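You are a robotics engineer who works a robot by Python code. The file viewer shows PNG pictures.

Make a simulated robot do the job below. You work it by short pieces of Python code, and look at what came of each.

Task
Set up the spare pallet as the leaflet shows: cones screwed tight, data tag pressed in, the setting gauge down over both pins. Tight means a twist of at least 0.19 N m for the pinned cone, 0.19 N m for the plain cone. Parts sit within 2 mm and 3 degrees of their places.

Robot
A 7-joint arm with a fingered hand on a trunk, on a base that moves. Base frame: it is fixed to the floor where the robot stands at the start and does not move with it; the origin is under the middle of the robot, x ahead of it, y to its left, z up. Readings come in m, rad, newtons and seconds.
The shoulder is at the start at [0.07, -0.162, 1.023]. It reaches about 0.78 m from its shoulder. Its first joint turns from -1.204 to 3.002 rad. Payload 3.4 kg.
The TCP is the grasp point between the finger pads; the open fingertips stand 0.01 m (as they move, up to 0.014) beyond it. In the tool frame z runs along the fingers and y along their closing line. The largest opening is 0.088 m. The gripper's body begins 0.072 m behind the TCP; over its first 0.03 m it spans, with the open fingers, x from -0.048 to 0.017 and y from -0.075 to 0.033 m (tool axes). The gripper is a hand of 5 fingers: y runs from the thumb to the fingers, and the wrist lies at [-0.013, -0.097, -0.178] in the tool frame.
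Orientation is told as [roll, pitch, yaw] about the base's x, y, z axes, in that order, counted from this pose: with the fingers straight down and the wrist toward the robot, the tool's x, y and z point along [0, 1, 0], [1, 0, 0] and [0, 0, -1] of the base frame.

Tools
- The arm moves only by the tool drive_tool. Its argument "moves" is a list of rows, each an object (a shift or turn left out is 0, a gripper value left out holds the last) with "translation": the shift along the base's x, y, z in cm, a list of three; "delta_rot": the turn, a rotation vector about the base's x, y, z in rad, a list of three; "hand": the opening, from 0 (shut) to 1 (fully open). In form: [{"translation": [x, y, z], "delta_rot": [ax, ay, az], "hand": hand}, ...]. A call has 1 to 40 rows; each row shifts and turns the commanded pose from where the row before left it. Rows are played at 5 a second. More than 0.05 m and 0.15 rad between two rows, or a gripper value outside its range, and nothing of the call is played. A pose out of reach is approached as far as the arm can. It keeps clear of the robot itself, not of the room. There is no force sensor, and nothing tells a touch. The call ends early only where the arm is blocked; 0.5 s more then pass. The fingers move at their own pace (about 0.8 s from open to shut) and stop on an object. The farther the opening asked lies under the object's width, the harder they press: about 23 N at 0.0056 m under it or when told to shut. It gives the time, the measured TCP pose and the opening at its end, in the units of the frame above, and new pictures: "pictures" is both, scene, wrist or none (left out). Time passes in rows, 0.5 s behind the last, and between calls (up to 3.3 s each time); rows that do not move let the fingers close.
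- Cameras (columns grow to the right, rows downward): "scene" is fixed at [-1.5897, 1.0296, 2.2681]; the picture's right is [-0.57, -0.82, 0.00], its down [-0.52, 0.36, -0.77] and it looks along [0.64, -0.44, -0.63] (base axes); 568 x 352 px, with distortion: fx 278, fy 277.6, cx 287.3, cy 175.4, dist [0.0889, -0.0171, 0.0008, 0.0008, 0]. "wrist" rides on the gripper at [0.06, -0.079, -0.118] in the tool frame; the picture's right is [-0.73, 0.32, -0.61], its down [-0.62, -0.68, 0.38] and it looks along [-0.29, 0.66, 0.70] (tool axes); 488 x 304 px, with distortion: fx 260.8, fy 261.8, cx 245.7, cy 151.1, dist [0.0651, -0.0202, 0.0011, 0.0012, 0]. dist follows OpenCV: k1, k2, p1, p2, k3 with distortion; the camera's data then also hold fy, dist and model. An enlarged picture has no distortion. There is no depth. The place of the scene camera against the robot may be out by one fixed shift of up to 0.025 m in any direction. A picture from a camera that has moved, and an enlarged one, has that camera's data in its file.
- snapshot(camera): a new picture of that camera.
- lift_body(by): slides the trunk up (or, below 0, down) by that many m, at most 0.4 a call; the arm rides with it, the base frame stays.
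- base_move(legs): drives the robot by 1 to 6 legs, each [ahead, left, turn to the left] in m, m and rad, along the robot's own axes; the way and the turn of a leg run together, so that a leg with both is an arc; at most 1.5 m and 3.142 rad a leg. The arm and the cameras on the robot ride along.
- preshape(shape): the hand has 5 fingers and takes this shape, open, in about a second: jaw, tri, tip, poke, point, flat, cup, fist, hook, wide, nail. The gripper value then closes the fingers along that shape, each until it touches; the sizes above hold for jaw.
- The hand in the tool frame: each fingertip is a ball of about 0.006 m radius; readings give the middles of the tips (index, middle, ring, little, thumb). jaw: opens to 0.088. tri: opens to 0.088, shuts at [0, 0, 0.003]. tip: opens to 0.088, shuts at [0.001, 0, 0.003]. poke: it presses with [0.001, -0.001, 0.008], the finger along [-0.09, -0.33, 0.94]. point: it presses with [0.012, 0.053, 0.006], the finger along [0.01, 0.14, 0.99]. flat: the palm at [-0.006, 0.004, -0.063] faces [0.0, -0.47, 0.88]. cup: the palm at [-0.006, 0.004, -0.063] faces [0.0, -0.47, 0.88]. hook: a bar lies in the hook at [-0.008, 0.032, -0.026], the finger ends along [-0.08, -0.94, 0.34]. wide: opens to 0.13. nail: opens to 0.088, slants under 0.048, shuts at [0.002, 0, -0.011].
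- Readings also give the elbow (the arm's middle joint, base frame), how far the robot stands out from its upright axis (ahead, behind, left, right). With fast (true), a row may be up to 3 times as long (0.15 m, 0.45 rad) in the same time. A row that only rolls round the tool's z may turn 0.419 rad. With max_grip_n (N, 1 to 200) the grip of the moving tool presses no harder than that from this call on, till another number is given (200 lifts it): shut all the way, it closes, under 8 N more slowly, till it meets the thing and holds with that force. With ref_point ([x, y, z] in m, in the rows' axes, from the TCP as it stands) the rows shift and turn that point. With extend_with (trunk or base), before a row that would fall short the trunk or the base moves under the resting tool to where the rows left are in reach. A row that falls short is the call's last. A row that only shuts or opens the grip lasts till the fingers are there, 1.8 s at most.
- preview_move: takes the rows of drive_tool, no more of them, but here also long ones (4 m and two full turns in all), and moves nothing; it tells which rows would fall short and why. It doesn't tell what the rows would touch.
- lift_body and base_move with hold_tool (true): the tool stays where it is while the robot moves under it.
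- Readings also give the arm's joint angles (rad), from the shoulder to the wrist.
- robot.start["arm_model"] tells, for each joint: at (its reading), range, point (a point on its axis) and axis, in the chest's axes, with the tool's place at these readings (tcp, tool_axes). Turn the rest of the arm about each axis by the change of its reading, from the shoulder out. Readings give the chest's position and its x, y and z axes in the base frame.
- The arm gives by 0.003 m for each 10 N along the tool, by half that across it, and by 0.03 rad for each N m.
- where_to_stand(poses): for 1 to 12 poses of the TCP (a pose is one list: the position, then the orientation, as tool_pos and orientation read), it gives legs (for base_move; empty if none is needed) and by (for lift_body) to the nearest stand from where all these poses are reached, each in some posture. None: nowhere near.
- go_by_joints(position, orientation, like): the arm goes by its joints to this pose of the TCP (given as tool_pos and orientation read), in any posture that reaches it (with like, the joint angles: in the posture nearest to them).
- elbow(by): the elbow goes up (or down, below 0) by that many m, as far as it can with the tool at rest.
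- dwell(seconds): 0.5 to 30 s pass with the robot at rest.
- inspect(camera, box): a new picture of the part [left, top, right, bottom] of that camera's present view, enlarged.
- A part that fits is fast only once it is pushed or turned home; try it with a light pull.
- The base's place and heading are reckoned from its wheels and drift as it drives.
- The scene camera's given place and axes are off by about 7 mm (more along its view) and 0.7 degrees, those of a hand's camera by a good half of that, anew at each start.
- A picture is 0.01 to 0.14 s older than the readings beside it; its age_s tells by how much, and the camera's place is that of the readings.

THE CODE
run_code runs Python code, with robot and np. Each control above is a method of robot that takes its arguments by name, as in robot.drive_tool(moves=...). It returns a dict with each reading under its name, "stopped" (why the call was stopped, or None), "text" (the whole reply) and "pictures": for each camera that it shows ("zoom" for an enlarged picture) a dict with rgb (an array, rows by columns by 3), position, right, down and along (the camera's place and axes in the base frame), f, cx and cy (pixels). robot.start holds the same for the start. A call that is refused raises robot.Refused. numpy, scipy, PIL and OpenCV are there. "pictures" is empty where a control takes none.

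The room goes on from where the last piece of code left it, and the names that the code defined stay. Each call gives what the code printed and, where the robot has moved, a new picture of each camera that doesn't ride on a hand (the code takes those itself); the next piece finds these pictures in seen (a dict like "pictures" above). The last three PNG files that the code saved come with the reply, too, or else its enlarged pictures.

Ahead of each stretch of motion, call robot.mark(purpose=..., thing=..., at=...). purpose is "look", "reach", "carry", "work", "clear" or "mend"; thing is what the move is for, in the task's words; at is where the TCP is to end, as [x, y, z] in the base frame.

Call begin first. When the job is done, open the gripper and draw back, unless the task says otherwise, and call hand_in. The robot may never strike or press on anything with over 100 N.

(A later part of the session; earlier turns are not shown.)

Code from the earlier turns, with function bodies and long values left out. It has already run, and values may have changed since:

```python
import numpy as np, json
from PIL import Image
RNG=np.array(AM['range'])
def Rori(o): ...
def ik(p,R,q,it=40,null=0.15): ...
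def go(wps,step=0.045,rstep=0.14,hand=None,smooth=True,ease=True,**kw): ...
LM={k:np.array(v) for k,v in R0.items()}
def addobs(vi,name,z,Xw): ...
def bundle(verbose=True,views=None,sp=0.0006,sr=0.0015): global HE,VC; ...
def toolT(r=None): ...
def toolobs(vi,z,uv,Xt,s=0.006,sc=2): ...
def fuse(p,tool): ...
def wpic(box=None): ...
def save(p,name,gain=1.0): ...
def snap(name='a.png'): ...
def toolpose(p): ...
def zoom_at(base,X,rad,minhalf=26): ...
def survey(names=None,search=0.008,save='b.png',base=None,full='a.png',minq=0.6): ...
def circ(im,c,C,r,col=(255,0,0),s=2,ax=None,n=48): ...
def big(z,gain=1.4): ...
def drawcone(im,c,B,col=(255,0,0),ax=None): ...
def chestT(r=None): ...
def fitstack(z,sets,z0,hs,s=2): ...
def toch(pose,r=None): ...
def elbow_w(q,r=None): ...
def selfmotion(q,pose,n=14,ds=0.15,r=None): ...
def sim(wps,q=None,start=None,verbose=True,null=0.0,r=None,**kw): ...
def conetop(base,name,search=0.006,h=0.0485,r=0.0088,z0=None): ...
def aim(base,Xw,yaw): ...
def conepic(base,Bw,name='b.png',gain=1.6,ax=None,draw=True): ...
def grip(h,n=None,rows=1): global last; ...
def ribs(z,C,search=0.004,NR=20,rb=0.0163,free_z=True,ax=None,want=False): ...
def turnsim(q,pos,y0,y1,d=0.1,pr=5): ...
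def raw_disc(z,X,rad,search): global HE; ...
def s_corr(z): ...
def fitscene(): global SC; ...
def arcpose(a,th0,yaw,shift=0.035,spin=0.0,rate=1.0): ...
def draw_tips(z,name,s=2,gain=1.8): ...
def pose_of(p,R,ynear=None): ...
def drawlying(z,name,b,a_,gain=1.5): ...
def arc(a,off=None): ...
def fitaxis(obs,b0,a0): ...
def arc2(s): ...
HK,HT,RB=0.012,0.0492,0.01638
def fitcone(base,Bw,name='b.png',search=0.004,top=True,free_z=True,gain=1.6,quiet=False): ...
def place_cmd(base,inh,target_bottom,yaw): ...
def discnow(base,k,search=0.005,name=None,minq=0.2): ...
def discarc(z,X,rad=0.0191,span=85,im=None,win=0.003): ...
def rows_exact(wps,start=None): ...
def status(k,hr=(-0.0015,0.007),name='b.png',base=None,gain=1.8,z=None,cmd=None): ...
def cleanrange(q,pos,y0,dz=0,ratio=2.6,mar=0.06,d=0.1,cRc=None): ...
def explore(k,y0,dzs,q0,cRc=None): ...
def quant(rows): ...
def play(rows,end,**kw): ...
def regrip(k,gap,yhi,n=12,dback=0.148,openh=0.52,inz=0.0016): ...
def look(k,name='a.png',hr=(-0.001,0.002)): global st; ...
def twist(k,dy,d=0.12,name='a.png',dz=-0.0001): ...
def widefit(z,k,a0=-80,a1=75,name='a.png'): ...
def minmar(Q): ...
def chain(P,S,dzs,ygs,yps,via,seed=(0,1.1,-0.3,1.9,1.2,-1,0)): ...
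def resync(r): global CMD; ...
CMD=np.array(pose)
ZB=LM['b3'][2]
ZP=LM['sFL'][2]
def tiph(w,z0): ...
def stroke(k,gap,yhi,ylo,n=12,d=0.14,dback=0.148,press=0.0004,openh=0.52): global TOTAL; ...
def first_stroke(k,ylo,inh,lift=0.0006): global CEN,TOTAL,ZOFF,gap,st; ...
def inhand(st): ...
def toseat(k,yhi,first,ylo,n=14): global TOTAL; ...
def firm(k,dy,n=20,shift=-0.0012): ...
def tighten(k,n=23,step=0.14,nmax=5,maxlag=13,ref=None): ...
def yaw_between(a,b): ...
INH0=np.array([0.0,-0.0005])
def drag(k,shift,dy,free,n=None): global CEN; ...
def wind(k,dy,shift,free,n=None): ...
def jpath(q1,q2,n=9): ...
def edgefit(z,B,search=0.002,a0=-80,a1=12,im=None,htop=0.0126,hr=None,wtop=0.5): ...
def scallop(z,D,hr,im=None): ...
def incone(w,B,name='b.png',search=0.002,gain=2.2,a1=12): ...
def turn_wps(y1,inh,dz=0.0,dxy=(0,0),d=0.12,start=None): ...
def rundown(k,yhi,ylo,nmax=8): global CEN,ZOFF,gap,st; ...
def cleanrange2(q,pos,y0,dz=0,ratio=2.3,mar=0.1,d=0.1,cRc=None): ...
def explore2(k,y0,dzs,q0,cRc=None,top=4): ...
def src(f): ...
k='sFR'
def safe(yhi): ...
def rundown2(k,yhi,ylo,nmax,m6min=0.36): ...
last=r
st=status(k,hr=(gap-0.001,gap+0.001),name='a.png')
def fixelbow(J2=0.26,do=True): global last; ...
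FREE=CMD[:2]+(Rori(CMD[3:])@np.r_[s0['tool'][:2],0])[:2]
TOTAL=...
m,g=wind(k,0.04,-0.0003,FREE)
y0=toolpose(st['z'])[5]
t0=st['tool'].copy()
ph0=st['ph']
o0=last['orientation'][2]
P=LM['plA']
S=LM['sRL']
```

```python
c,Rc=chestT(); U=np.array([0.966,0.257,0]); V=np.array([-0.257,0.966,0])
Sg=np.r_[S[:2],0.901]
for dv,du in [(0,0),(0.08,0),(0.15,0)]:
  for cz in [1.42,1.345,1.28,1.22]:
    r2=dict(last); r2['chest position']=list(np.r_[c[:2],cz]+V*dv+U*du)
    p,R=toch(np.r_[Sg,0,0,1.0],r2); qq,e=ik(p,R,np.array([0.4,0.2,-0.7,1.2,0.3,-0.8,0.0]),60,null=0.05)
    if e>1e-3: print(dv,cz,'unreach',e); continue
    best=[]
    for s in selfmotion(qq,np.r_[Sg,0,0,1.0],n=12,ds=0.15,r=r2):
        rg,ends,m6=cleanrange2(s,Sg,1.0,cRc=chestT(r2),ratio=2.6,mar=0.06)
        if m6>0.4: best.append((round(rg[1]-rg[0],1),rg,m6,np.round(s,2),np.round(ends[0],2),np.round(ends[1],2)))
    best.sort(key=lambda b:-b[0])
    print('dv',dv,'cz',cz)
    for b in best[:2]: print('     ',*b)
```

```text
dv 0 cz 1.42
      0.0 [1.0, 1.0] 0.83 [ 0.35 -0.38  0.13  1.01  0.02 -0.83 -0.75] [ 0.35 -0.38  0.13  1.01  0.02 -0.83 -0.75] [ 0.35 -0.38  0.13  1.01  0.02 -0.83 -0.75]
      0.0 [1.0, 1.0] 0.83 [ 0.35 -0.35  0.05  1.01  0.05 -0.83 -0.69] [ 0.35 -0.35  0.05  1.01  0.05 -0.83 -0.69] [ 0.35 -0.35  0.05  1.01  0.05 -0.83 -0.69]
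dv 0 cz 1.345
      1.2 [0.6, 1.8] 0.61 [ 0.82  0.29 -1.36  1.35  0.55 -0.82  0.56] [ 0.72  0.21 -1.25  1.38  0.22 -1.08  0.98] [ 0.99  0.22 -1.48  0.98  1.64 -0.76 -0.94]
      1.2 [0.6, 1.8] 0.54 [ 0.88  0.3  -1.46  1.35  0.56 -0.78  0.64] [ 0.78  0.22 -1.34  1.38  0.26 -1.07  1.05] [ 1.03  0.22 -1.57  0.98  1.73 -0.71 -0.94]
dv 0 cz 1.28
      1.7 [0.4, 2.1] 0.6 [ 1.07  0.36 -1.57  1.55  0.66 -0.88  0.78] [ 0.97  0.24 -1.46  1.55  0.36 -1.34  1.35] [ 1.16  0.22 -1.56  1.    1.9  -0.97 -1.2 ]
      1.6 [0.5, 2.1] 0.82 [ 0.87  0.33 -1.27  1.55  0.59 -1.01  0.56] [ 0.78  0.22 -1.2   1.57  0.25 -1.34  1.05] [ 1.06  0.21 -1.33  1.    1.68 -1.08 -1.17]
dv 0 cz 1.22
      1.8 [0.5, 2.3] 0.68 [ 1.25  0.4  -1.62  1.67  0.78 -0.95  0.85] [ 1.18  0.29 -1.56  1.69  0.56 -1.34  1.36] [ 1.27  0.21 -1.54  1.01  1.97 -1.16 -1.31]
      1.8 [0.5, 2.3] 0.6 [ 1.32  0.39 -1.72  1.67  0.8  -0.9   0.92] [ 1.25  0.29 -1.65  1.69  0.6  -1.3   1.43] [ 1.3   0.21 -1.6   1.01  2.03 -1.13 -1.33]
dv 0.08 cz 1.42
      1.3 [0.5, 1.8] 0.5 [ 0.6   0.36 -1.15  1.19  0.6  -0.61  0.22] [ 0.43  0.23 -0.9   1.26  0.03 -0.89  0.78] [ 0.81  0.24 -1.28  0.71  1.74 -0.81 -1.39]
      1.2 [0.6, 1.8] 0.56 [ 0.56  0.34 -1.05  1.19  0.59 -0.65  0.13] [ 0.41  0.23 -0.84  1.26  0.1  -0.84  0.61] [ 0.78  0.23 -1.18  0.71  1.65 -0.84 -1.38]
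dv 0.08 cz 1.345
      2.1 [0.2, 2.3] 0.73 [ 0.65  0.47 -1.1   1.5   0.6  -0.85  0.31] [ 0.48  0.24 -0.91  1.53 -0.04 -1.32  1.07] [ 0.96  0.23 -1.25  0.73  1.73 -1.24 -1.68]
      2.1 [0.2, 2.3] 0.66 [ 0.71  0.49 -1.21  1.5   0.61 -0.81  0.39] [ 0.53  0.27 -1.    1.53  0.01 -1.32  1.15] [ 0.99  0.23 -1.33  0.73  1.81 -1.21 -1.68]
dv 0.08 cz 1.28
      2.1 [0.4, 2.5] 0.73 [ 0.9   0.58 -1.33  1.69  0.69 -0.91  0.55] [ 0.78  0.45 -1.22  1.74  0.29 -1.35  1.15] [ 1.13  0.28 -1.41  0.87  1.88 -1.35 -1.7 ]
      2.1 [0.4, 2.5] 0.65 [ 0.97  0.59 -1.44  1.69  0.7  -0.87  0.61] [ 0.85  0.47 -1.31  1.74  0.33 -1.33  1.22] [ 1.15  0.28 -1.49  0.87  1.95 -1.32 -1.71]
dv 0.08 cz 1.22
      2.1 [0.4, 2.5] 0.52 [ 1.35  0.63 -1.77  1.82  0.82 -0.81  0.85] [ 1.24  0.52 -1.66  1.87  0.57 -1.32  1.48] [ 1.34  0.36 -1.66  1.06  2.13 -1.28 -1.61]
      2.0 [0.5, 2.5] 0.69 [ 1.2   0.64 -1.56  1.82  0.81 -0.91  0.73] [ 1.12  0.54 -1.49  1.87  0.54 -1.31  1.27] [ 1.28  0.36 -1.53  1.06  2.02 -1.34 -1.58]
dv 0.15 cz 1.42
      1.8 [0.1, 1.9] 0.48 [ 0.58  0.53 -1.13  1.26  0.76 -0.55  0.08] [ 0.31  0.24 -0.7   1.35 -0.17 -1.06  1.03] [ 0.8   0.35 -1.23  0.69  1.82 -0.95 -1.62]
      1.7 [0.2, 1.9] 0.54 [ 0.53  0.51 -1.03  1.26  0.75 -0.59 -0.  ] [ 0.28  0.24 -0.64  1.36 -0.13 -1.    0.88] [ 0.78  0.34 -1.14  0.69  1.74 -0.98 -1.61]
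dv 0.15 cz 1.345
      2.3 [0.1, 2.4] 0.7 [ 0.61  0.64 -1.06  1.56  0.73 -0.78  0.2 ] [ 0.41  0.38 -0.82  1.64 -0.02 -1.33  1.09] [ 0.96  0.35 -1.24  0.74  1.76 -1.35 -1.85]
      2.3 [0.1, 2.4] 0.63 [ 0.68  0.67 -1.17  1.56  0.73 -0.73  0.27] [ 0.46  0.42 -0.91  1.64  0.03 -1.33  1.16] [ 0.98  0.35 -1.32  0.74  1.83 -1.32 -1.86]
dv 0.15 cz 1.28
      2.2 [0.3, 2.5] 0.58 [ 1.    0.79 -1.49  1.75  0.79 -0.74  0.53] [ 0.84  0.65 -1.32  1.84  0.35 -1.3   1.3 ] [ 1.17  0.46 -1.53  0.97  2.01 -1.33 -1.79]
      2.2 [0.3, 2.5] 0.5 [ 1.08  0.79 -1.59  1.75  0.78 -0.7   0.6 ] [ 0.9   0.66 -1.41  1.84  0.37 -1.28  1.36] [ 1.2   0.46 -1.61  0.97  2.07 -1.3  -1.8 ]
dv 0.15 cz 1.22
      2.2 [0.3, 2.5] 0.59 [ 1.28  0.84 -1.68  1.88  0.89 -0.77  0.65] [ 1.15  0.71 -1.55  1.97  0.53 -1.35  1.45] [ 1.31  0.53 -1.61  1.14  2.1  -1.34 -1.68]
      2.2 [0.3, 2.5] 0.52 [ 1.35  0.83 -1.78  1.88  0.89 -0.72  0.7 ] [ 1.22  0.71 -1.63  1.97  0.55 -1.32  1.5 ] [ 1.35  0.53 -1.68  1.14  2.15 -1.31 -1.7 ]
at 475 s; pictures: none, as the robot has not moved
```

```python
def fake(cz,dv=0,du=0):
    c,Rc=chestT(); r2=dict(last); r2['chest position']=list(np.r_[c[:2],cz]+V*dv+U*du); return r2
q=np.array(last['joint angles'])
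rH=fake(1.42); s0=CMD+[0,0,0.075,0,0,0]
for y in [0.3,0.6,0.9,1.2]:
    print('--- yaw',y)
    wp=[np.r_[P[0],P[1],0.962,0,0,y]]
    Q=sim(wp,q=q,start=s0,r=rH)
    g=np.r_[P[:2],0.8795,0,0,y]
    Q2=sim([g],q=Q[-1],start=wp[-1],r=rH)
    for dv in [0.14]:
      for y2 in [2.2]:
        T=np.r_[S[:2],0]-V*dv   # stud as seen before the base step
        wp3=[np.r_[P[:2],0.97,0,0,y],np.r_[0.36,0.62,1.0,0,0,y+(y2-y)*0.45],np.r_[T[:2],1.0,0,0,y2]]
        Q3=sim(wp3,q=Q2[-1],start=g,r=rH)
        rL=fake(1.345,dv); Q4=sim([np.r_[S[:2],0.90,0,0,y2]],q=Q3[-1],start=np.r_[S[:2],0.925,0,0,y2],r=rL)
        print('      range',cleanrange2(Q4[-1],np.r_[S[:2],0.9],y2,ratio=2.6,mar=0.05,cRc=chestT(rL)))
```

```text
--- yaw 0.3
rows 5 end [-1.1   1.04  0.27  1.82  0.5  -0.22  0.61] margin [0.06 1.01 2.29 0.4  2.36 0.35 2.27] maxstep [0.17 0.11 0.1  0.11 0.11 0.23 0.04] min|J6| 0.22 err 0.0 elbow [0.0497 0.2939 1.3266]
rows 2 end [-0.71  0.96 -0.12  1.49  0.47 -0.08  0.55] margin [0.06 1.36 2.29 0.69 2.36 1.19 2.39] maxstep [0.2  0.04 0.2  0.18 0.03 0.08 0.03] min|J6| 0.08 err 0.0 elbow [0.0665 0.3206 1.2647]
rows 21 end [ 0.84  0.42 -0.97  1.01  1.54 -1.34 -1.53] margin [0.02 0.82 1.6  0.49 1.32 0.07 1.48] maxstep [0.36 0.09 0.33 0.17 0.18 0.09 0.25] min|J6| 0.08 err 0.0 elbow [0.3173 0.5731 1.2363]
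rows 1 end [ 0.83  0.37 -0.97  0.9   1.54 -1.31 -1.61] margin [1.98 0.77 1.59 0.86 1.32 0.07 1.39] maxstep [0.01 0.04 0.   0.11 0.   0.03 0.09] min|J6| 1.31 err 0.0 elbow [0.2774 0.721  1.1554]
      range ([0.1, 2.2], [array([ 0.3115,  0.2398, -0.6311,  1.6195, -0.1283, -1.323 ,  0.9152]), array([ 0.8254,  0.3706, -0.9737,  0.8981,  1.5379, -1.3102, -1.6105])], 0.85)
--- yaw 0.6
rows 5 end [-1.13  1.17  0.24  1.71 -1.05  0.13  2.05] margin [0.02 1.01 2.33 0.4  1.81 0.35 0.96] maxstep [0.22 0.18 0.09 0.14 1.62 0.32 1.54] min|J6| 0.08 err 0.0026 elbow [0.0819 0.2884 1.3454]
rows 2 end [-0.67  0.92 -0.02  1.38 -1.11  0.31  1.83] margin [0.02 1.32 2.33 0.8  1.75 1.1  0.96] maxstep [0.27 0.14 0.19 0.18 0.03 0.1  0.13] min|J6| 0.13 err 0.0 elbow [0.0653 0.3272 1.2537]
rows 18 end [ 0.8   0.39 -0.86  1.01 -1.69  1.39  1.61] margin [0.02 0.79 1.7  0.55 0.99 0.02 0.27] maxstep [0.34 0.13 0.23 0.17 0.28 0.18 0.27] min|J6| 0.16 err 0.0 elbow [0.311  0.5775 1.2277]
rows 1 end [ 0.79  0.35 -0.87  0.9  -1.69  1.36  1.53] margin [1.94 0.75 1.7  0.86 1.17 0.02 1.39] maxstep [0.01 0.04 0.01 0.11 0.01 0.04 0.08] min|J6| 1.36 err 0.0 elbow [0.2717 0.7247 1.1482]
      range ([1.2, 2.2], [array([ 0.4809,  0.509 , -0.7561,  1.4851, -2.2692,  0.9236,  2.8238]), array([ 0.7906,  0.3466, -0.8682,  0.8997, -1.6928,  1.3578,  1.5282])], 0.92)
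--- yaw 0.9
rows 7 end [-1.08  1.54 -0.17  1.6   0.67  0.37  0.38] margin [0.02 1.01 2.4  0.4  2.13 0.35 2.27] maxstep [0.15 0.17 0.12 0.13 0.14 0.27 0.11] min|J6| 0.02 err 0.0005 elbow [0.1772 0.3008 1.3881]
rows 2 end [-0.35  1.2  -0.7   1.26 -0.01  0.4   0.84] margin [0.08 1.02 1.87 0.91 2.2  1.01 2.16] maxstep [0.51 0.2  0.36 0.19 0.52 0.06 0.38] min|J6| 0.34 err 0.0 elbow [0.1443 0.3172 1.292 ]
rows 16 end [ 0.81  0.4  -0.9   1.01 -1.66  1.38  1.61] margin [0.02 0.8  1.67 0.62 1.16 0.04 0.72] maxstep [0.64 0.21 0.59 0.21 1.   0.22 0.85] min|J6| 0.26 err 0.0 elbow [0.3132 0.5758 1.2306]
rows 1 end [ 0.8   0.36 -0.9   0.9  -1.66  1.34  1.53] margin [1.95 0.76 1.66 0.86 1.2  0.04 1.39] maxstep [0.01 0.04 0.01 0.11 0.   0.03 0.08] min|J6| 1.34 err 0.0 elbow [0.2736 0.7233 1.1506]
      range ([1.2, 2.2], [array([ 0.5041,  0.5293, -0.8035,  1.4851, -2.2541,  0.8979,  2.8507]), array([ 0.802 ,  0.3554, -0.9039,  0.8996, -1.6625,  1.3416,  1.5299])], 0.9)
--- yaw 1.2
rows 9 end [-0.53  1.51 -0.62  1.49  0.04  0.51  0.74] margin [0.31 1.01 1.95 0.4  2.23 0.35 2.26] maxstep [0.21 0.17 0.29 0.11 0.25 0.24 0.18] min|J6| 0.09 err 0.0 elbow [0.1779 0.3024 1.3777]
rows 2 end [-0.24  1.17 -0.73  1.13 -0.37  0.63  0.93] margin [0.62 1.05 1.84 1.02 2.49 0.78 2.07] maxstep [0.16 0.18 0.07 0.2  0.29 0.08 0.16] min|J6| 0.51 err 0.0 elbow [0.1545 0.3255 1.2816]
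rows 16 end [ 0.82  0.4  -0.91  1.01 -1.65  1.37  1.62] margin [0.49 0.8  1.65 0.69 1.21 0.04 0.94] maxstep [0.29 0.16 0.12 0.21 0.54 0.16 0.47] min|J6| 0.39 err 0.0 elbow [0.3139 0.5752 1.2316]
rows 1 end [ 0.81  0.36 -0.92  0.9  -1.65  1.34  1.53] margin [1.96 0.76 1.65 0.86 1.21 0.04 1.39] maxstep [0.01 0.04 0.   0.11 0.   0.03 0.09] min|J6| 1.34 err 0.0 elbow [0.2743 0.7228 1.1515]
      range ([1.2, 2.2], [array([ 0.5128,  0.5365, -0.8211,  1.4851, -2.2488,  0.8885,  2.8605]), array([ 0.8063,  0.3585, -0.917 ,  0.8996, -1.6515,  1.3357,  1.5305])], 0.89)
at 475 s; pictures: none, as the robot has not moved
```

```python
import time
def score(Q):
    return min(np.minimum(Q-RNG[:,0],RNG[:,1]-Q).min()/0.15, np.abs(Q[:,5]).min()/0.45, 0.33/np.abs(np.diff(Q,axis=0)).max())
rng=np.random.default_rng(0); res=[]; t0=time.time()
while time.time()-t0<40:
    cz=rng.choice([1.345,1.385,1.42]); r2=fake(cz); s0=CMD+[0,0,cz-1.345,0,0,0]; y=rng.uniform(-0.3,1.5)
    f1=rng.uniform(0,1); vx=rng.uniform(0.30,0.46); vy=rng.uniform(0.45,0.6)
    wp=([np.r_[CMD[:2],0.956,0,0,CMD[5]]] if s0[2]<0.955 else [])+[np.r_[vx,vy,0.962,0,0,CMD[5]+f1*(y-CMD[5])],np.r_[P[0],P[1],0.945,0,0,y],np.r_[P[:2],0.8795,0,0,y]]
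    Q=sim(wp,q=q,start=s0,r=r2,verbose=False); res.append((score(Q),cz,round(y,2),round(f1,2),round(vx,3),round(vy,3),np.round(Q[-1],2),np.minimum(Q-RNG[:,0],RNG[:,1]-Q).min().round(2),np.abs(Q[:,5]).min().round(2),np.abs(np.diff(Q,axis=0)).max().round(2)))
res.sort(key=lambda r_:-r_[0]); print(len(res))
for r_ in res[:14]: print(*r_)
```

```text
344
1.5162509878446346 1.385 -0.29 0.08 0.409 0.483 [-0.73  0.53  0.32  1.8   0.18 -0.68  0.78] 0.3 0.68 0.15
1.4964219427015912 1.385 -0.29 0.18 0.367 0.507 [-0.73  0.55  0.3   1.8   0.17 -0.67  0.81] 0.29 0.67 0.13
1.3479698999663432 1.385 -0.21 0.4 0.332 0.464 [-0.76  0.6   0.28  1.78  0.21 -0.61  0.78] 0.25 0.61 0.16
1.308999558252026 1.385 -0.18 0.83 0.361 0.499 [-0.77  0.61  0.28  1.78  0.24 -0.59  0.75] 0.24 0.59 0.16
1.2845476087916086 1.385 -0.15 0.88 0.451 0.489 [-0.76  0.59  0.3   1.77  0.29 -0.58  0.65] 0.26 0.58 0.2
1.2707899960276514 1.42 -0.28 0.78 0.361 0.466 [-0.66  0.54  0.23  1.65  0.11 -0.57  0.84] 0.35 0.57 0.14
1.2683790803185273 1.42 -0.28 0.19 0.456 0.536 [-0.66  0.53  0.24  1.65  0.13 -0.57  0.81] 0.35 0.57 0.17
1.252062625031662 1.385 -0.14 0.31 0.403 0.49 [-0.77  0.61  0.29  1.77  0.29 -0.56  0.67] 0.24 0.56 0.17
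1.251632390564258 1.42 -0.28 0.6 0.316 0.581 [-0.67  0.57  0.2   1.65  0.09 -0.56  0.9 ] 0.27 0.56 0.14
1.2452314802159947 1.385 -0.14 0.43 0.363 0.48 [-0.77  0.63  0.27  1.77  0.27 -0.56  0.71] 0.23 0.56 0.14
1.2406116864276775 1.42 -0.27 0.13 0.341 0.581 [-0.67  0.57  0.2   1.65  0.1  -0.56  0.88] 0.32 0.56 0.14
1.2372279485436357 1.42 -0.27 0.58 0.331 0.596 [-0.68  0.58  0.19  1.65  0.09 -0.56  0.9 ] 0.23 0.56 0.14
1.2357695507813498 1.385 -0.14 0.05 0.336 0.462 [-0.78  0.64  0.27  1.77  0.26 -0.56  0.72] 0.21 0.56 0.17
1.22848609994731 1.385 -0.13 0.19 0.457 0.594 [-0.78  0.63  0.28  1.77  0.29 -0.55  0.68] 0.22 0.55 0.18
at 475 s; pictures: none, as the robot has not moved
```

```python
for cz in [1.345,1.385]:
  for y in [-0.3,-0.5]:
    r2=fake(cz); s0=CMD+[0,0,cz-1.345,0,0,0]
    print('--- cz',cz,'yaw',y)
    wp=[np.r_[CMD[:2],0.956,0,0,CMD[5]],np.r_[0.35,0.52,0.962,0,0,CMD[5]+0.45*(y-CMD[5])],np.r_[P[0],P[1],0.945,0,0,y],np.r_[P[:2],0.8795,0,0,y]]
    Q=sim(wp,q=q,start=s0,r=r2)
    for dv in [0.14]:
      for y2,fy in [(2.25,0.15),(2.25,0.3)]:
        T=np.r_[S[:2],0]-V*dv
        wp3=[np.r_[P[:2],0.93,0,0,y],np.r_[0.345,0.52,0.985,0,0,y+(y2-y)*fy*0.4],np.r_[0.385,0.68,0.995,0,0,y+(y2-y)*fy*1.5],np.r_[T[:2],0.96,0,0,y2]]
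        Q3=sim(wp3,q=Q[-1],start=wp[-1],r=r2)
        rL=fake(cz,dv); Q4=sim([np.r_[S[:2],0.90,0,0,y2]],q=Q3[-1],start=np.r_[S[:2],0.96,0,0,y2],r=rL)
        print('      range',cleanrange2(Q4[-1],np.r_[S[:2],0.9],y2,ratio=2.6,mar=0.05,cRc=chestT(rL)))
```

```text
--- cz 1.345 yaw -0.3
rows 10 end [-0.8   0.56  0.39  1.95  0.23 -0.79  0.8 ] margin [0.24 0.96 2.03 0.2  2.52 0.17 2.16] maxstep [0.13 0.04 0.14 0.12 0.06 0.1  0.05] min|J6| 0.79 err 0.0 elbow [-0.0265  0.3691  1.1474]
rows 26 end [ 0.98  0.5  -1.2   1.11  1.74 -1.29 -1.49] margin [0.25 0.9  1.37 0.11 1.13 0.02 1.52] maxstep [0.43 0.32 0.49 0.11 0.14 0.15 0.36] min|J6| 0.79 err 0.0 elbow [0.3376 0.5586 1.1951]
rows 2 end [ 0.92  0.39 -1.2   0.86  1.73 -1.25 -1.67] margin [1.99 0.79 1.36 0.82 1.13 0.12 1.33] maxstep [0.03 0.06 0.01 0.14 0.   0.03 0.1 ] min|J6| 1.25 err 0.0 elbow [0.2901 0.7229 1.1732]
      range ([0.1, 2.4], [array([ 0.4582,  0.4007, -0.9048,  1.6268,  0.0274, -1.3052,  1.1158]), array([ 0.9429,  0.3444, -1.2153,  0.7713,  1.7397, -1.3129, -1.7877])], 0.68)
rows 25 end [ 0.9   0.46 -1.01  1.11  1.59 -1.39 -1.48] margin [0.25 0.86 1.56 0.13 1.27 0.02 1.52] maxstep [0.11 0.06 0.13 0.12 0.1  0.1  0.15] min|J6| 0.79 err 0.0 elbow [0.3272 0.5641 1.1767]
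rows 2 end [ 0.85  0.36 -1.02  0.86  1.57 -1.32 -1.67] margin [2.01 0.76 1.55 0.82 1.27 0.02 1.34] maxstep [0.02 0.06 0.01 0.14 0.01 0.04 0.1 ] min|J6| 1.32 err 0.0 elbow [0.2812 0.7267 1.1604]
      range ([0.0, 2.2], [array([ 0.3317,  0.2474, -0.6676,  1.6108, -0.1372, -1.3542,  0.9918]), array([ 0.854 ,  0.3596, -1.0188,  0.8576,  1.575 , -1.3237, -1.6669])], 0.82)
--- cz 1.345 yaw -0.5
rows 11 end [-0.73  0.48  0.39  1.98  0.1  -0.95  0.94] margin [0.33 0.88 2.05 0.19 2.64 0.12 2.05] maxstep [0.1  0.04 0.12 0.12 0.07 0.1  0.06] min|J6| 0.95 err 0.0 elbow [-0.0282  0.3899  1.1272]
rows 27 end [ 1.26  0.52 -1.79  1.11  2.21 -1.03 -1.61] margin [0.34 0.88 0.02 0.1  0.65 0.02 0.82] maxstep [1.63 0.57 1.81 0.11 1.14 0.29 1.22] min|J6| 0.04 err 0.0 elbow [0.3627 0.5633 1.2527]
rows 2 end [ 1.13  0.41 -1.76  0.86  2.24 -1.04 -1.77] margin [1.71 0.81 0.78 0.82 0.63 0.38 1.23] maxstep [0.07 0.06 0.02 0.14 0.02 0.01 0.09] min|J6| 1.03 err 0.0 elbow [0.3128 0.7273 1.2135]
      range ([1.3, 2.5], [array([ 1.4397,  0.4821, -2.4315,  1.4214,  2.0106,  0.0006, -0.4346]), array([ 1.1268,  0.3061, -1.7568,  0.6757,  2.232 , -1.2143, -1.9793])], 0.0)
rows 26 end [ 0.9   0.46 -1.01  1.11  1.59 -1.39 -1.48] margin [0.34 0.86 1.56 0.11 1.27 0.02 1.52] maxstep [0.11 0.05 0.13 0.12 0.1  0.1  0.15] min|J6| 0.95 err 0.0 elbow [0.3272 0.5641 1.1767]
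rows 2 end [ 0.85  0.36 -1.02  0.86  1.57 -1.32 -1.67] margin [2.01 0.76 1.55 0.82 1.27 0.02 1.34] maxstep [0.02 0.06 0.01 0.14 0.01 0.04 0.1 ] min|J6| 1.32 err 0.0 elbow [0.2812 0.7267 1.1604]
      range ([0.0, 2.2], [array([ 0.3317,  0.2474, -0.6676,  1.6108, -0.1372, -1.3542,  0.9918]), array([ 0.854 ,  0.3596, -1.0188,  0.8576,  1.575 , -1.3237, -1.6669])], 0.82)
--- cz 1.385 yaw -0.3
rows 9 end [-0.74  0.56  0.3   1.8   0.15 -0.68  0.84] margin [0.28 0.96 2.14 0.32 2.61 0.29 2.13] maxstep [0.11 0.04 0.12 0.13 0.05 0.09 0.05] min|J6| 0.68 err 0.0 elbow [-0.0158  0.3766  1.1748]
rows 26 end [ 0.83  0.38 -0.91  0.95  1.49 -1.39 -1.6 ] margin [0.3  0.78 1.65 0.23 1.37 0.02 1.4 ] maxstep [0.15 0.05 0.14 0.12 0.11 0.14 0.17] min|J6| 0.68 err 0.0 elbow [0.3149 0.5839 1.1975]
rows 2 end [ 0.84  0.23 -0.92  0.57  1.49 -1.31 -1.86] margin [1.97 0.63 1.65 0.53 1.37 0.02 1.14] maxstep [0.02 0.09 0.01 0.23 0.01 0.04 0.15] min|J6| 1.31 err 0.0 elbow [0.2721 0.7637 1.1926]
      range ([0.3, 2.2], [array([ 0.254 ,  0.2295, -0.55  ,  1.4996, -0.0295, -1.0531,  0.6124]), array([ 0.8366,  0.2292, -0.9183,  0.5695,  1.4941, -1.3129, -1.8624])], 0.78)
rows 25 end [ 0.83  0.38 -0.91  0.95  1.49 -1.39 -1.6 ] margin [0.3  0.78 1.65 0.25 1.37 0.02 1.4 ] maxstep [0.1  0.06 0.11 0.14 0.1  0.1  0.16] min|J6| 0.68 err 0.0 elbow [0.3149 0.5839 1.1975]
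rows 2 end [ 0.84  0.23 -0.92  0.57  1.49 -1.31 -1.86] margin [1.97 0.63 1.65 0.53 1.37 0.02 1.14] maxstep [0.02 0.09 0.01 0.23 0.01 0.04 0.15] min|J6| 1.31 err 0.0 elbow [0.2721 0.7637 1.1926]
      range ([0.3, 2.2], [array([ 0.254 ,  0.2295, -0.55  ,  1.4996, -0.0295, -1.0531,  0.6124]), array([ 0.8366,  0.2292, -0.9183,  0.5695,  1.4941, -1.3129, -1.8624])], 0.78)
--- cz 1.385 yaw -0.5
rows 10 end [-0.67  0.47  0.32  1.83  0.04 -0.83  0.98] margin [0.37 0.87 2.14 0.32 2.72 0.25 2.02] maxstep [0.09 0.04 0.11 0.13 0.06 0.1  0.07] min|J6| 0.83 err 0.0 elbow [-0.0202  0.4     1.1551]
rows 27 end [ 0.83  0.38 -0.91  0.95  1.49 -1.39 -1.6 ] margin [0.39 0.02 1.65 0.22 1.37 0.02 1.4 ] maxstep [0.2  0.57 0.42 0.12 0.3  0.13 0.57] min|J6| 0.83 err 0.0186 elbow [0.3149 0.5839 1.1975]
rows 2 end [ 0.84  0.23 -0.92  0.57  1.49 -1.31 -1.86] margin [1.97 0.63 1.65 0.53 1.37 0.02 1.14] maxstep [0.02 0.09 0.01 0.23 0.01 0.04 0.15] min|J6| 1.31 err 0.0 elbow [0.2721 0.7637 1.1926]
      range ([0.3, 2.2], [array([ 0.254 ,  0.2296, -0.55  ,  1.4996, -0.0295, -1.0531,  0.6125]), array([ 0.8366,  0.2292, -0.9183,  0.5695,  1.4941, -1.3129, -1.8624])], 0.78)
rows 26 end [ 0.83  0.38 -0.91  0.95  1.49 -1.39 -1.6 ] margin [0.39 0.78 1.65 0.23 1.37 0.02 1.4 ] maxstep [0.09 0.06 0.11 0.14 0.1  0.09 0.16] min|J6| 0.83 err 0.0 elbow [0.3149 0.5839 1.1975]
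rows 2 end [ 0.84  0.23 -0.92  0.57  1.49 -1.31 -1.86] margin [1.97 0.63 1.65 0.53 1.37 0.02 1.14] maxstep [0.02 0.09 0.01 0.23 0.01 0.04 0.15] min|J6| 1.31 err 0.0 elbow [0.2721 0.7637 1.1926]
      range ([0.3, 2.2], [array([ 0.254 ,  0.2295, -0.55  ,  1.4996, -0.0295, -1.0531,  0.6124]), array([ 0.8366,  0.2292, -0.9183,  0.5695,  1.4941, -1.3129, -1.8624])], 0.78)
at 475 s; pictures: none, as the robot has not moved
```

```python
y=-0.25
robot.mark(purpose='reach',thing='plain cone',at=[float(P[0]),float(P[1]),0.879])
cx=CMD[:2]+(Rori(CMD[3:])@np.array([0.0025,-0.001,0]))[:2]
wp=[np.r_[cx,0.925,0,0,CMD[5]],np.r_[cx,0.955,0,0,CMD[5]],np.r_[0.348,0.52,0.963,0,0,CMD[5]+0.45*(y-CMD[5])],np.r_[P[0]+0.002,P[1]+0.012,0.95,0,0,y],np.r_[P[0],P[1],0.935,0,0,y]]
Q=sim(wp,step=0.035)
r=go(wp,step=0.035,hand=0.6)
w=snap('a.png'); f=conetop(w,'plA',0.008,h=HT); Image.fromarray(f[3]).save('b.png')
```

```text
rows 10 end [-0.93  0.64  0.52  2.12  0.35 -0.87  0.78] margin [0.22 1.01 2.04 0.2  2.51 0.16 2.17] maxstep [0.1  0.04 0.11 0.1  0.05 0.1  0.04] min|J6| 0.87 err 0.0 elbow [-0.03    0.3449  1.1812]
t 477.9 pos [0.3134, 0.3948, 0.9351] ori [0.0, 0.003, -0.243] err mm/mrad [ 0.8 -1.7  0.1  0.   3.   7. ] gap 0.0529 q [-0.932, 0.642, 0.52, 2.124, 0.36, -0.867, 0.778] chest z 1.344
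plA [0.3131 0.3971 0.9182] 8.67 0.61
at 478 s; pictures: scene, a.png, b.png
```

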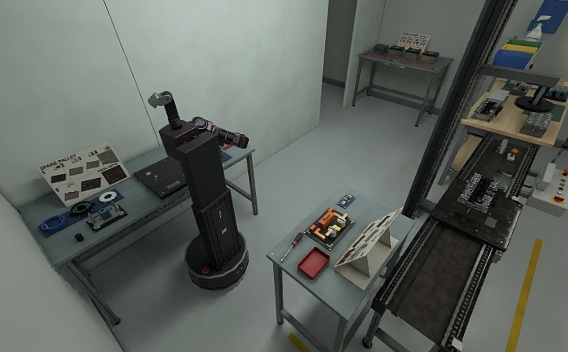

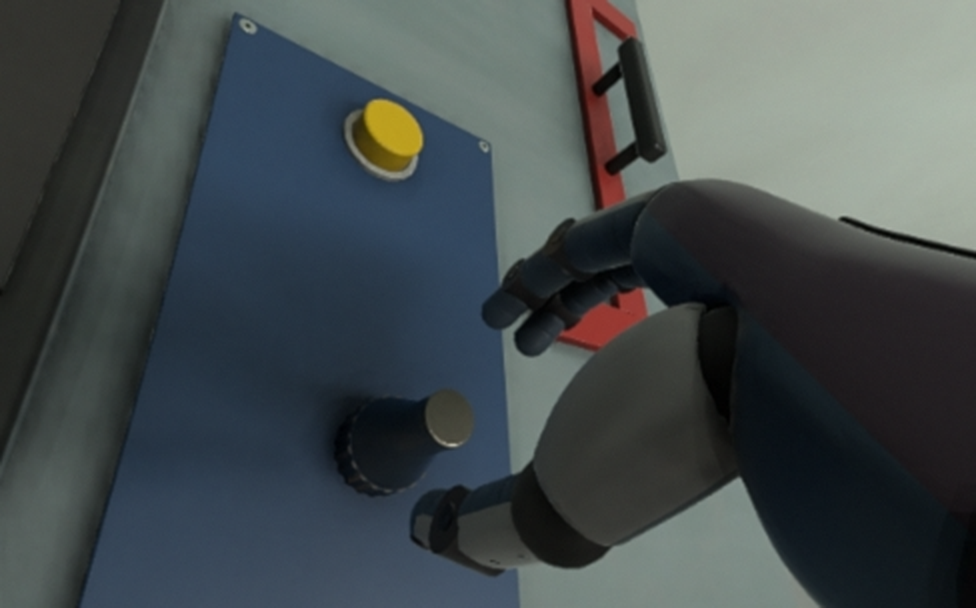

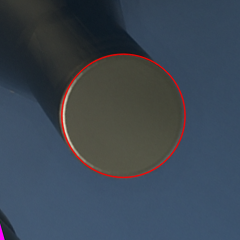

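```python
ztag3=zoom_at(w,np.array([0.446,0.437,0.876]),0.024); wA=w
zg1=wpic([265,0,345,90]); zg2=wpic([265,110,345,190])
Bw=np.r_[f[0][:2],ZB]
tgt=aim(w,Bw+[0,0,0.0106]-Rori([0,0,y])@np.r_[INH0,0],y); print(tgt, w['tcp']-CMD[:3])
tgt[2]=0.8795
r=go([np.r_[tgt[:2],0.915,0,0,y],tgt],step=0.022,hand=0.56)
w=snap('a.png'); C,tl=incone(w,Bw,'b.png',0.003); print(tiph(w,ZB))
```

```text
[ 0.3129  0.3986  0.8801  0.      0.     -0.25  ] [ 0.0007 -0.0016 -0.0007]
t 479.2 pos [0.3121, 0.3962, 0.8792] ori [0.0, 0.001, -0.243] err mm/mrad [-0.8 -2.4 -0.3  0.   1.   7. ] gap 0.0494 q [-0.82, 0.578, 0.393, 1.948, 0.269, -0.749, 0.744] chest z 1.344
  bottom [0.3126 0.3962 0.8688] in tool [ 0.22  1.11 -1.19] q 0.9
[7.7 8.3 7.8]
at 479 s; pictures: scene, a.png, b.png
```

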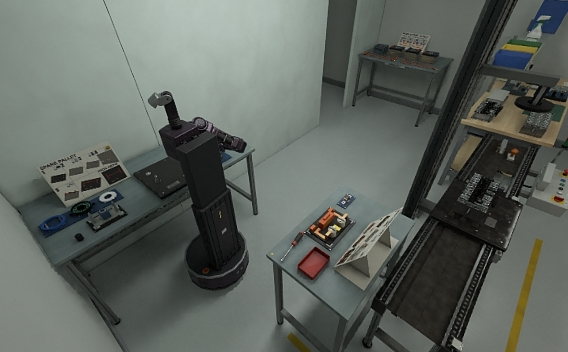

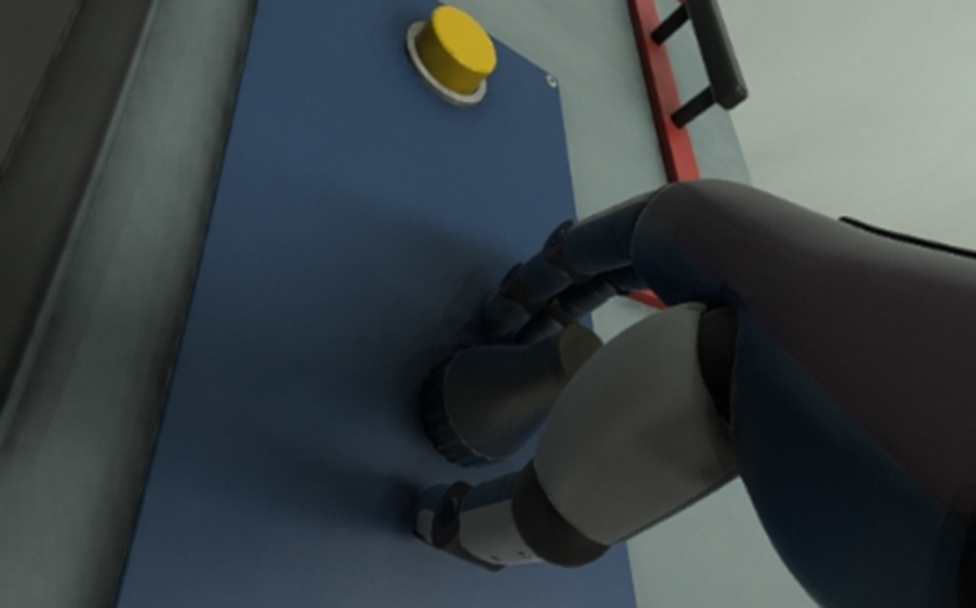

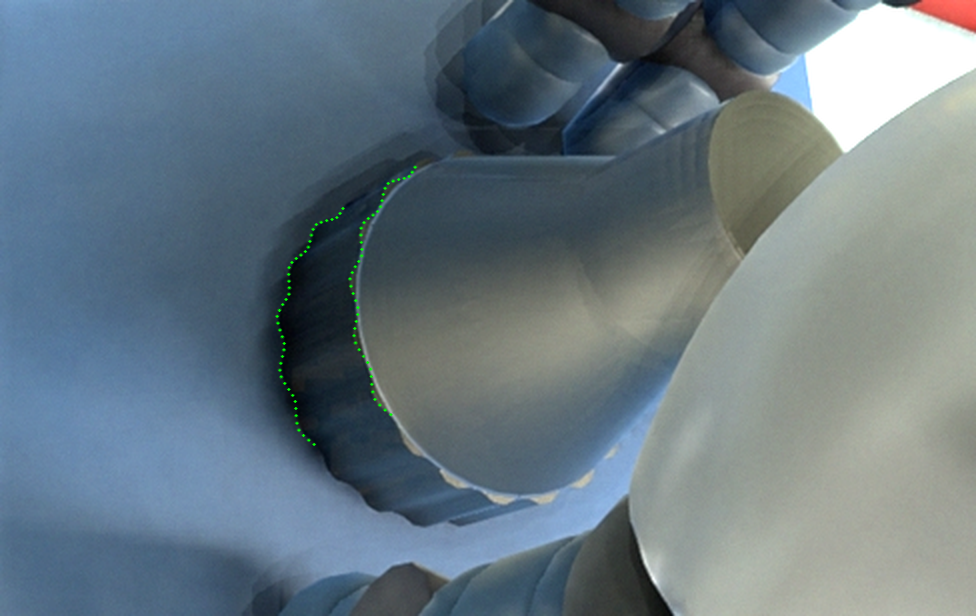

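```python
ztag4=zoom_at(w,np.array([0.446,0.437,0.876]),0.024); wB=w
d=Rori(CMD[3:])@np.array([0.0,0.0014,0.0005]); t2=CMD+np.r_[d,0,0,0]
r=play(rows_exact([t2])+[{'hand':0.0}],t2,max_grip_n=12)
robot.mark(purpose='carry',thing='plain cone',at=[float(S[0]),float(S[1]),0.904])
t3=CMD+[0,0,0.008,0,0,0]
r=play(rows_exact([CMD+[0,0,0.003,0,0,0],t3]),t3)
w=snap('a.png'); Bg=w['tcp']+w['Rt']@np.array([0,-0.0005,-0.0017])-[0,0,HK]; C,tl=incone(w,Bg,'b.png',0.002); print(last['fingertips'])
```

```text
t 481.0 pos [0.3128, 0.3976, 0.8796] ori [0.0, 0.003, -0.243] err mm/mrad [-1.5 -0.6  0.6  0.   3.   7. ] gap 0.0266 q [-0.812, 0.581, 0.389, 1.944, 0.269, -0.752, 0.744] chest z 1.344
t 482.0 pos [0.3138, 0.398, 0.8875] ori [0.0, 0.001, -0.243] err mm/mrad [-0.5 -0.2  0.5  0.   1.   7. ] gap 0.0253 q [-0.827, 0.588, 0.407, 1.974, 0.279, -0.773, 0.747] chest z 1.344
  bottom [0.3134 0.3972 0.8775] in tool [-0.53 -0.44 -1.7 ] q 0.57
[[0.0067, 0.0166, 0.003], [-0.0083, 0.0174, 0.0035], [-0.0203, -0.0033, -0.0539], [-0.0309, -0.0056, -0.059], [0.0006, -0.0202, 0.0015]]
at 482 s; pictures: scene, a.png, b.png
```

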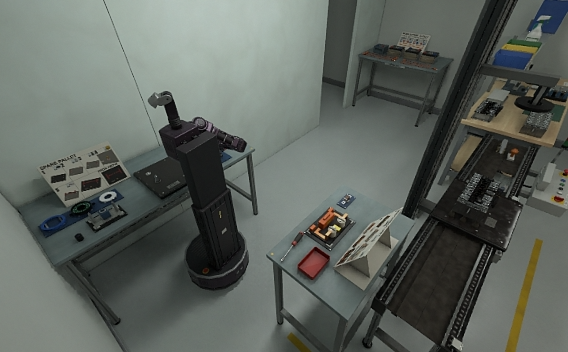

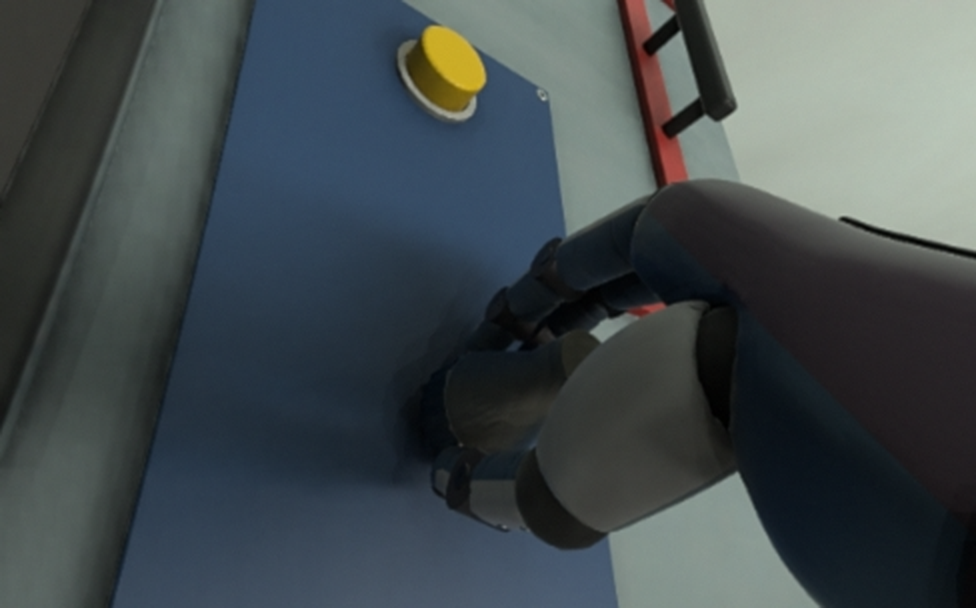

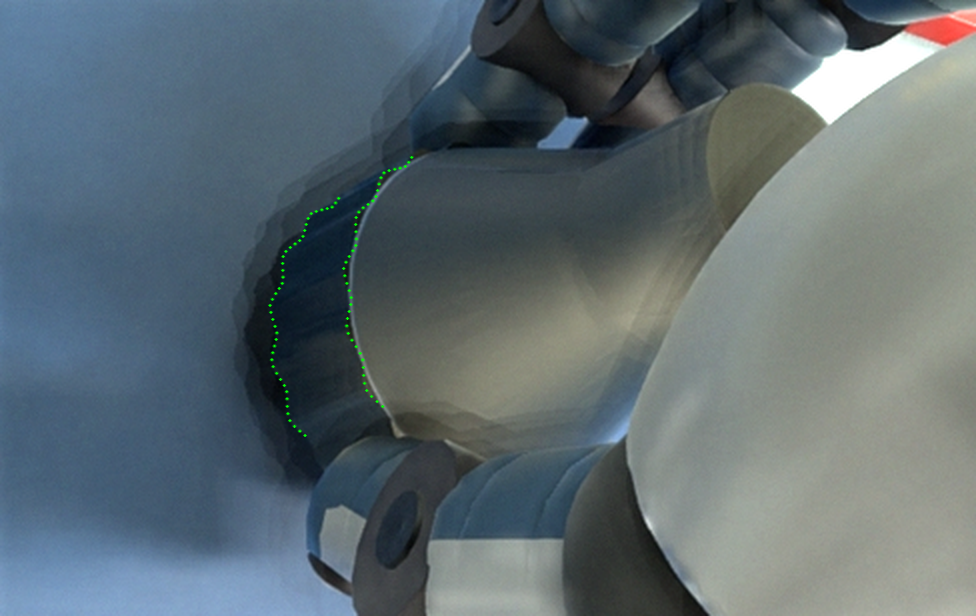

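```python
dv=0.14; T=np.r_[S[:2],0]-V*dv; y=CMD[5]; y2=2.15
wp3=[np.r_[CMD[0]+0.003,CMD[1]+0.01,0.93,0,0,y],np.r_[0.34,0.51,0.972,0,0,y+(y2-y)*0.13],np.r_[0.385,0.67,0.972,0,0,y+(y2-y)*0.45],np.r_[T[:2],0.94,0,0,y2]]
Q3=sim(wp3); print(np.round(Q3[::3],2))
```

```text
rows 22 end [ 0.79  0.42 -0.84  1.1   1.45 -1.39 -1.43] margin [0.28 0.82 1.72 0.18 1.42 0.02 1.57] maxstep [0.13 0.07 0.12 0.13 0.1  0.11 0.16] min|J6| 0.78 err 0.0 elbow [0.3106 0.5669 1.1527]
[[-0.82  0.58  0.41  1.98  0.28 -0.78  0.75]
 [-0.84  0.68  0.44  2.27  0.33 -1.03  0.78]
 [-0.57  0.85  0.12  2.32  0.38 -1.09  0.68]
 [-0.2   0.91 -0.22  2.23  0.54 -1.06  0.43]
 [ 0.13  0.88 -0.46  2.07  0.81 -1.03  0.05]
 [ 0.39  0.77 -0.63  1.83  1.09 -1.07 -0.41]
 [ 0.59  0.62 -0.75  1.53  1.31 -1.19 -0.88]
 [ 0.76  0.45 -0.83  1.17  1.43 -1.36 -1.35]]
at 482 s; pictures: none, as the robot has not moved
```

```python
y2=2.0
wp3=[np.r_[CMD[0]+0.003,CMD[1]+0.01,0.93,0,0,y],np.r_[0.34,0.51,0.972,0,0,y+(y2-y)*0.12],np.r_[0.385,0.67,0.972,0,0,y+(y2-y)*0.42],np.r_[T[:2],0.94,0,0,y2]]
Q3=sim(wp3)
r=go(wp3)
before=dict(last); wpre=snap(None)
if not r['stopped']:
    r=robot.base_move(legs=[[0.0133,0.139,0.0]]); last=r; print(r['text'])
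w=snap('a.png')
```

```text
rows 19 end [ 0.74  0.45 -0.81  1.2   1.4  -1.31 -1.27] margin [0.28 0.86 1.75 0.17 1.46 0.1  1.74] maxstep [0.15 0.06 0.14 0.13 0.11 0.12 0.18] min|J6| 0.78 err 0.0 elbow [0.3027 0.5525 1.1451]
t 487.1 pos [0.4422, 0.8119, 0.94] ori [-0.003, -0.002, 2.0] err mm/mrad [-0.4 -0.7  0.  -3.  -2.   0. ] gap 0.0255 q [0.771, 0.494, -0.906, 1.215, 1.475, -1.253, -1.255] chest z 1.3445
time_s: 488.9
tool_pos: [0.4044, 0.9528, 0.9394]
orientation: [-0.002, -0.001, 2.003]
finger_gap: 0.0249
shape: tri
fingertips: [[0.0067, 0.0166, 0.003], [-0.0073, 0.0178, 0.0036], [-0.021, -0.0047, -0.0552], [-0.0316, -0.0046, -0.0596], [-0.0005, -0.0211, 0.0015]]
joint angles: [0.771, 0.492, -0.908, 1.215, 1.473, -1.253, -1.255]
elbow: [0.2737, 0.6855, 1.1547]
trunk travel left (down, up): [-0.832, 0.108]
robot x, y, heading: [-0.0931, 0.8536, 0.365]
stands out: [0.565, 0.261, 0.261, 0.365]
chest position: [-0.0923, 0.8558, 1.3456]
chest axes: [[0.9351, 0.3544, -0.0011], [-0.3544, 0.9351, 0.0004], [0.0012, 0.0, 1.0]]
at 489 s; pictures: scene, a.png
```

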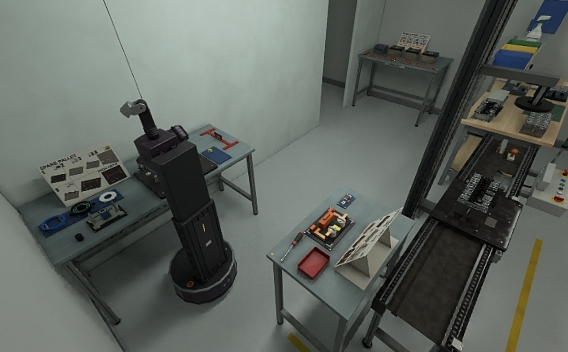

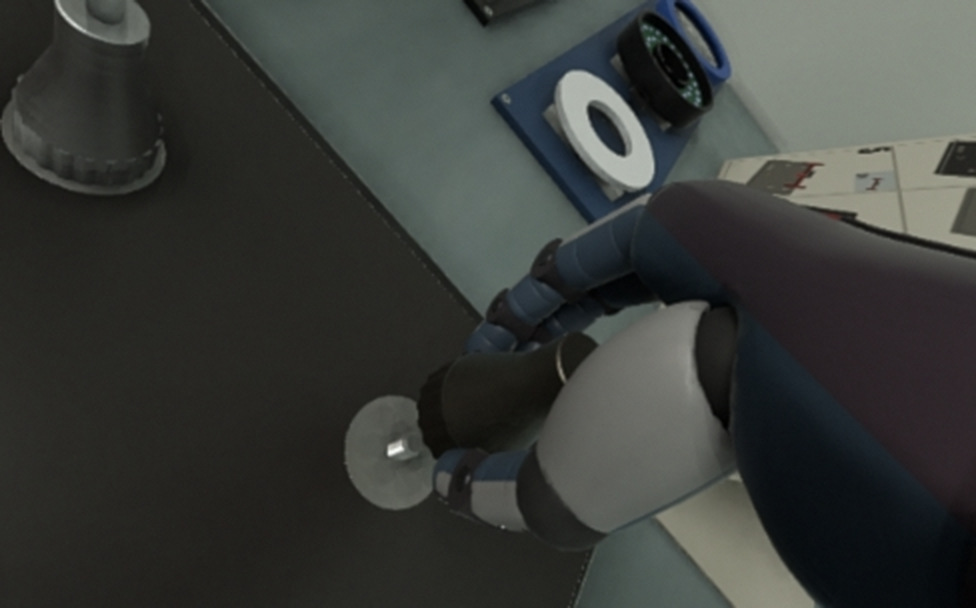

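```python
CMD=np.array([0.4047,0.9533,0.9396,0,0,2.003]); k='sRL'
D=discnow(w,'sRL',0.012,'b.png')
zf=zoom_at(w,LM['sFL']+[0,0,0.01],0.03); im=big(zf,1.6); print(discarc(zf,LM['sFL']+ (D-LM['sRL']),im=im)); Image.fromarray(im).save('c.png')
Bg=w['tcp']+w['Rt']@np.array([-0.0005,-0.0005,-0.0017])-[0,0,HK]; C,tl=incone(w,Bg,'a.png',0.002)
print(D-LM['sRL'], w['tcp'])
```

```text
disc sRL [0.4067 0.9501 0.8885] r 18.93 q 0.71
(array([0.2755, 0.9186, 0.8885]), 60)
  bottom [0.4057 0.9514 0.93  ] in tool [-0.03 -1.23 -1.7 ] q 0.88
[0.     0.0023 0.    ] [0.4052 0.9525 0.9403]
at 489 s; pictures: b.png, c.png, a.png
```

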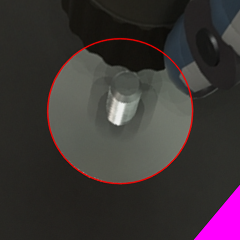

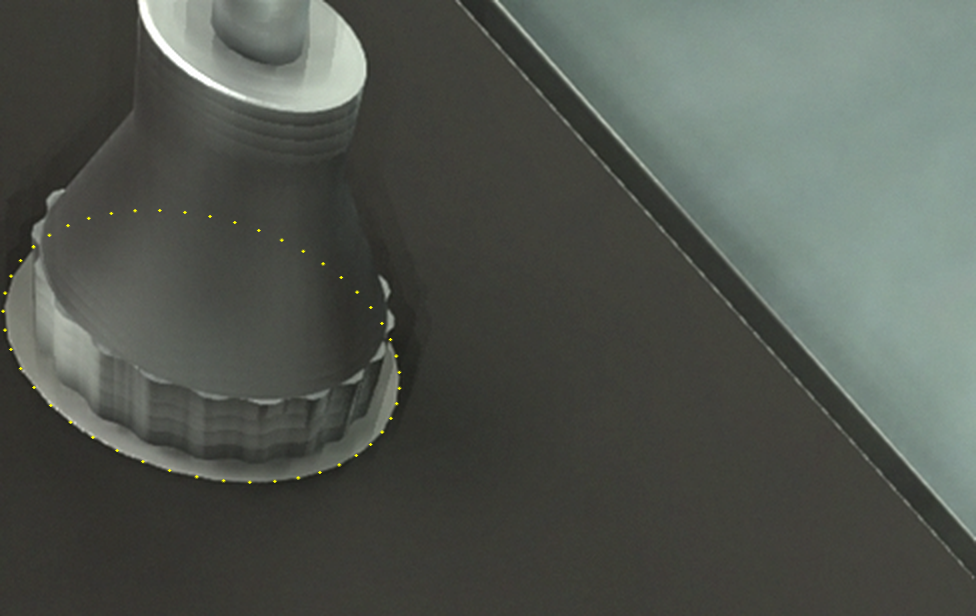

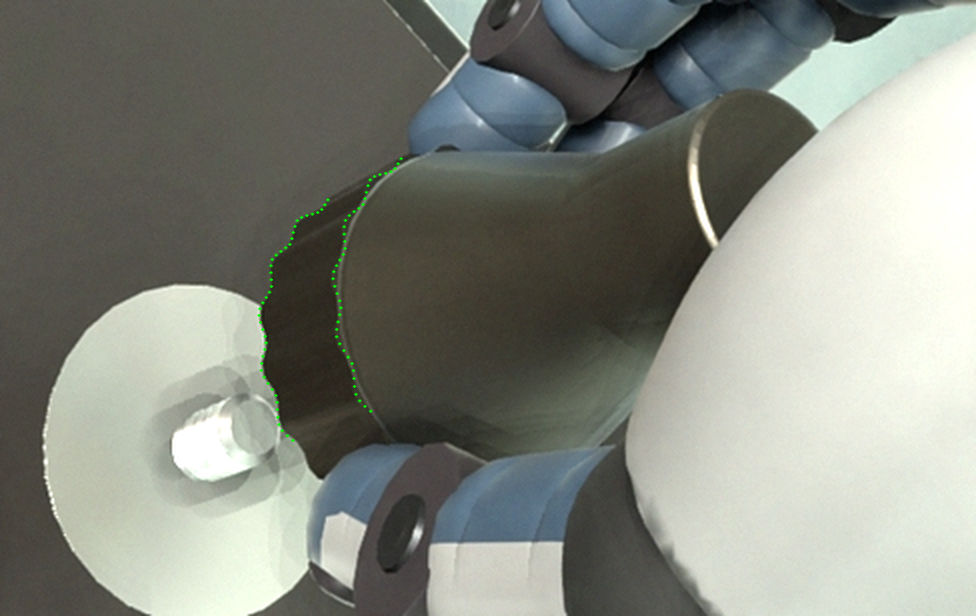

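```python
LM_old={k_:np.array(v).copy() for k_,v in LM.items()}
for k_ in LM: LM[k_]=np.array(LM[k_])+np.array([0.0003,0.0022,0])
S=LM['sRL']; y=2.25
tgt=place_cmd(w,tl,np.r_[D[:2],ZP+0.023],y); print(tgt)
Q=sim([tgt],step=0.02); print(cleanrange2(Q[-1],np.r_[S[:2],0.901],y,ratio=2.6,mar=0.04))
```

```text
[0.4054 0.9519 0.9209 0.     0.     2.25  ]
rows 2 end [ 0.84  0.39 -0.95  0.96  1.53 -1.38 -1.6 ] margin [1.93 0.79 1.62 0.92 1.34 0.04 1.41] maxstep [0.03 0.05 0.02 0.13 0.03 0.06 0.17] min|J6| 1.26 err 0.0 elbow [0.2797 0.7218 1.161 ]
([0.0, 2.2], [array([ 0.2974,  0.2092, -0.5884,  1.6143, -0.1695, -1.3416,  0.9212]), array([ 0.8403,  0.3898, -0.9488,  0.9585,  1.5257, -1.3768, -1.5967])], 0.87)
at 489 s; pictures: none, as the robot has not moved
```

```python
y=2.15
tgt=place_cmd(w,tl,np.r_[D[:2],ZP+0.023],y)
r=go([tgt],step=0.012)
w=snap(None); Bg=w['tcp']+w['Rt']@np.array([tl[0],tl[1],-0.0017])-[0,0,HK]; C,tl=incone(w,Bg,'a.png',0.002)
D=discnow(w,'sRL',0.004,'b.png'); zz=zoom_at(w,S+[0,0,0.012],0.022); D2=discarc(zz,S); print('disc-cone mm',(D-C)*1000,(D2[0]-C)*1000,D2[1])
```

```text
t 489.8 pos [0.4049, 0.9494, 0.9214] ori [-0.001, -0.006, 2.151] err mm/mrad [-0.6 -2.5  0.5 -1.  -6.   1. ] gap 0.0249 q [0.857, 0.461, -1.065, 1.047, 1.621, -1.253, -1.482] chest z 1.3434
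  bottom [0.4054 0.9483 0.9112] in tool [-0.01 -1.19 -1.7 ] q 0.92
  disc sRL [0.4052 0.9496 0.8885] r 18.89 q 0.51
disc-cone mm [ -0.1894   1.2697 -22.6706] [ -0.1378   1.5552 -22.6706] 56
at 490 s; pictures: scene, a.png, b.png
```

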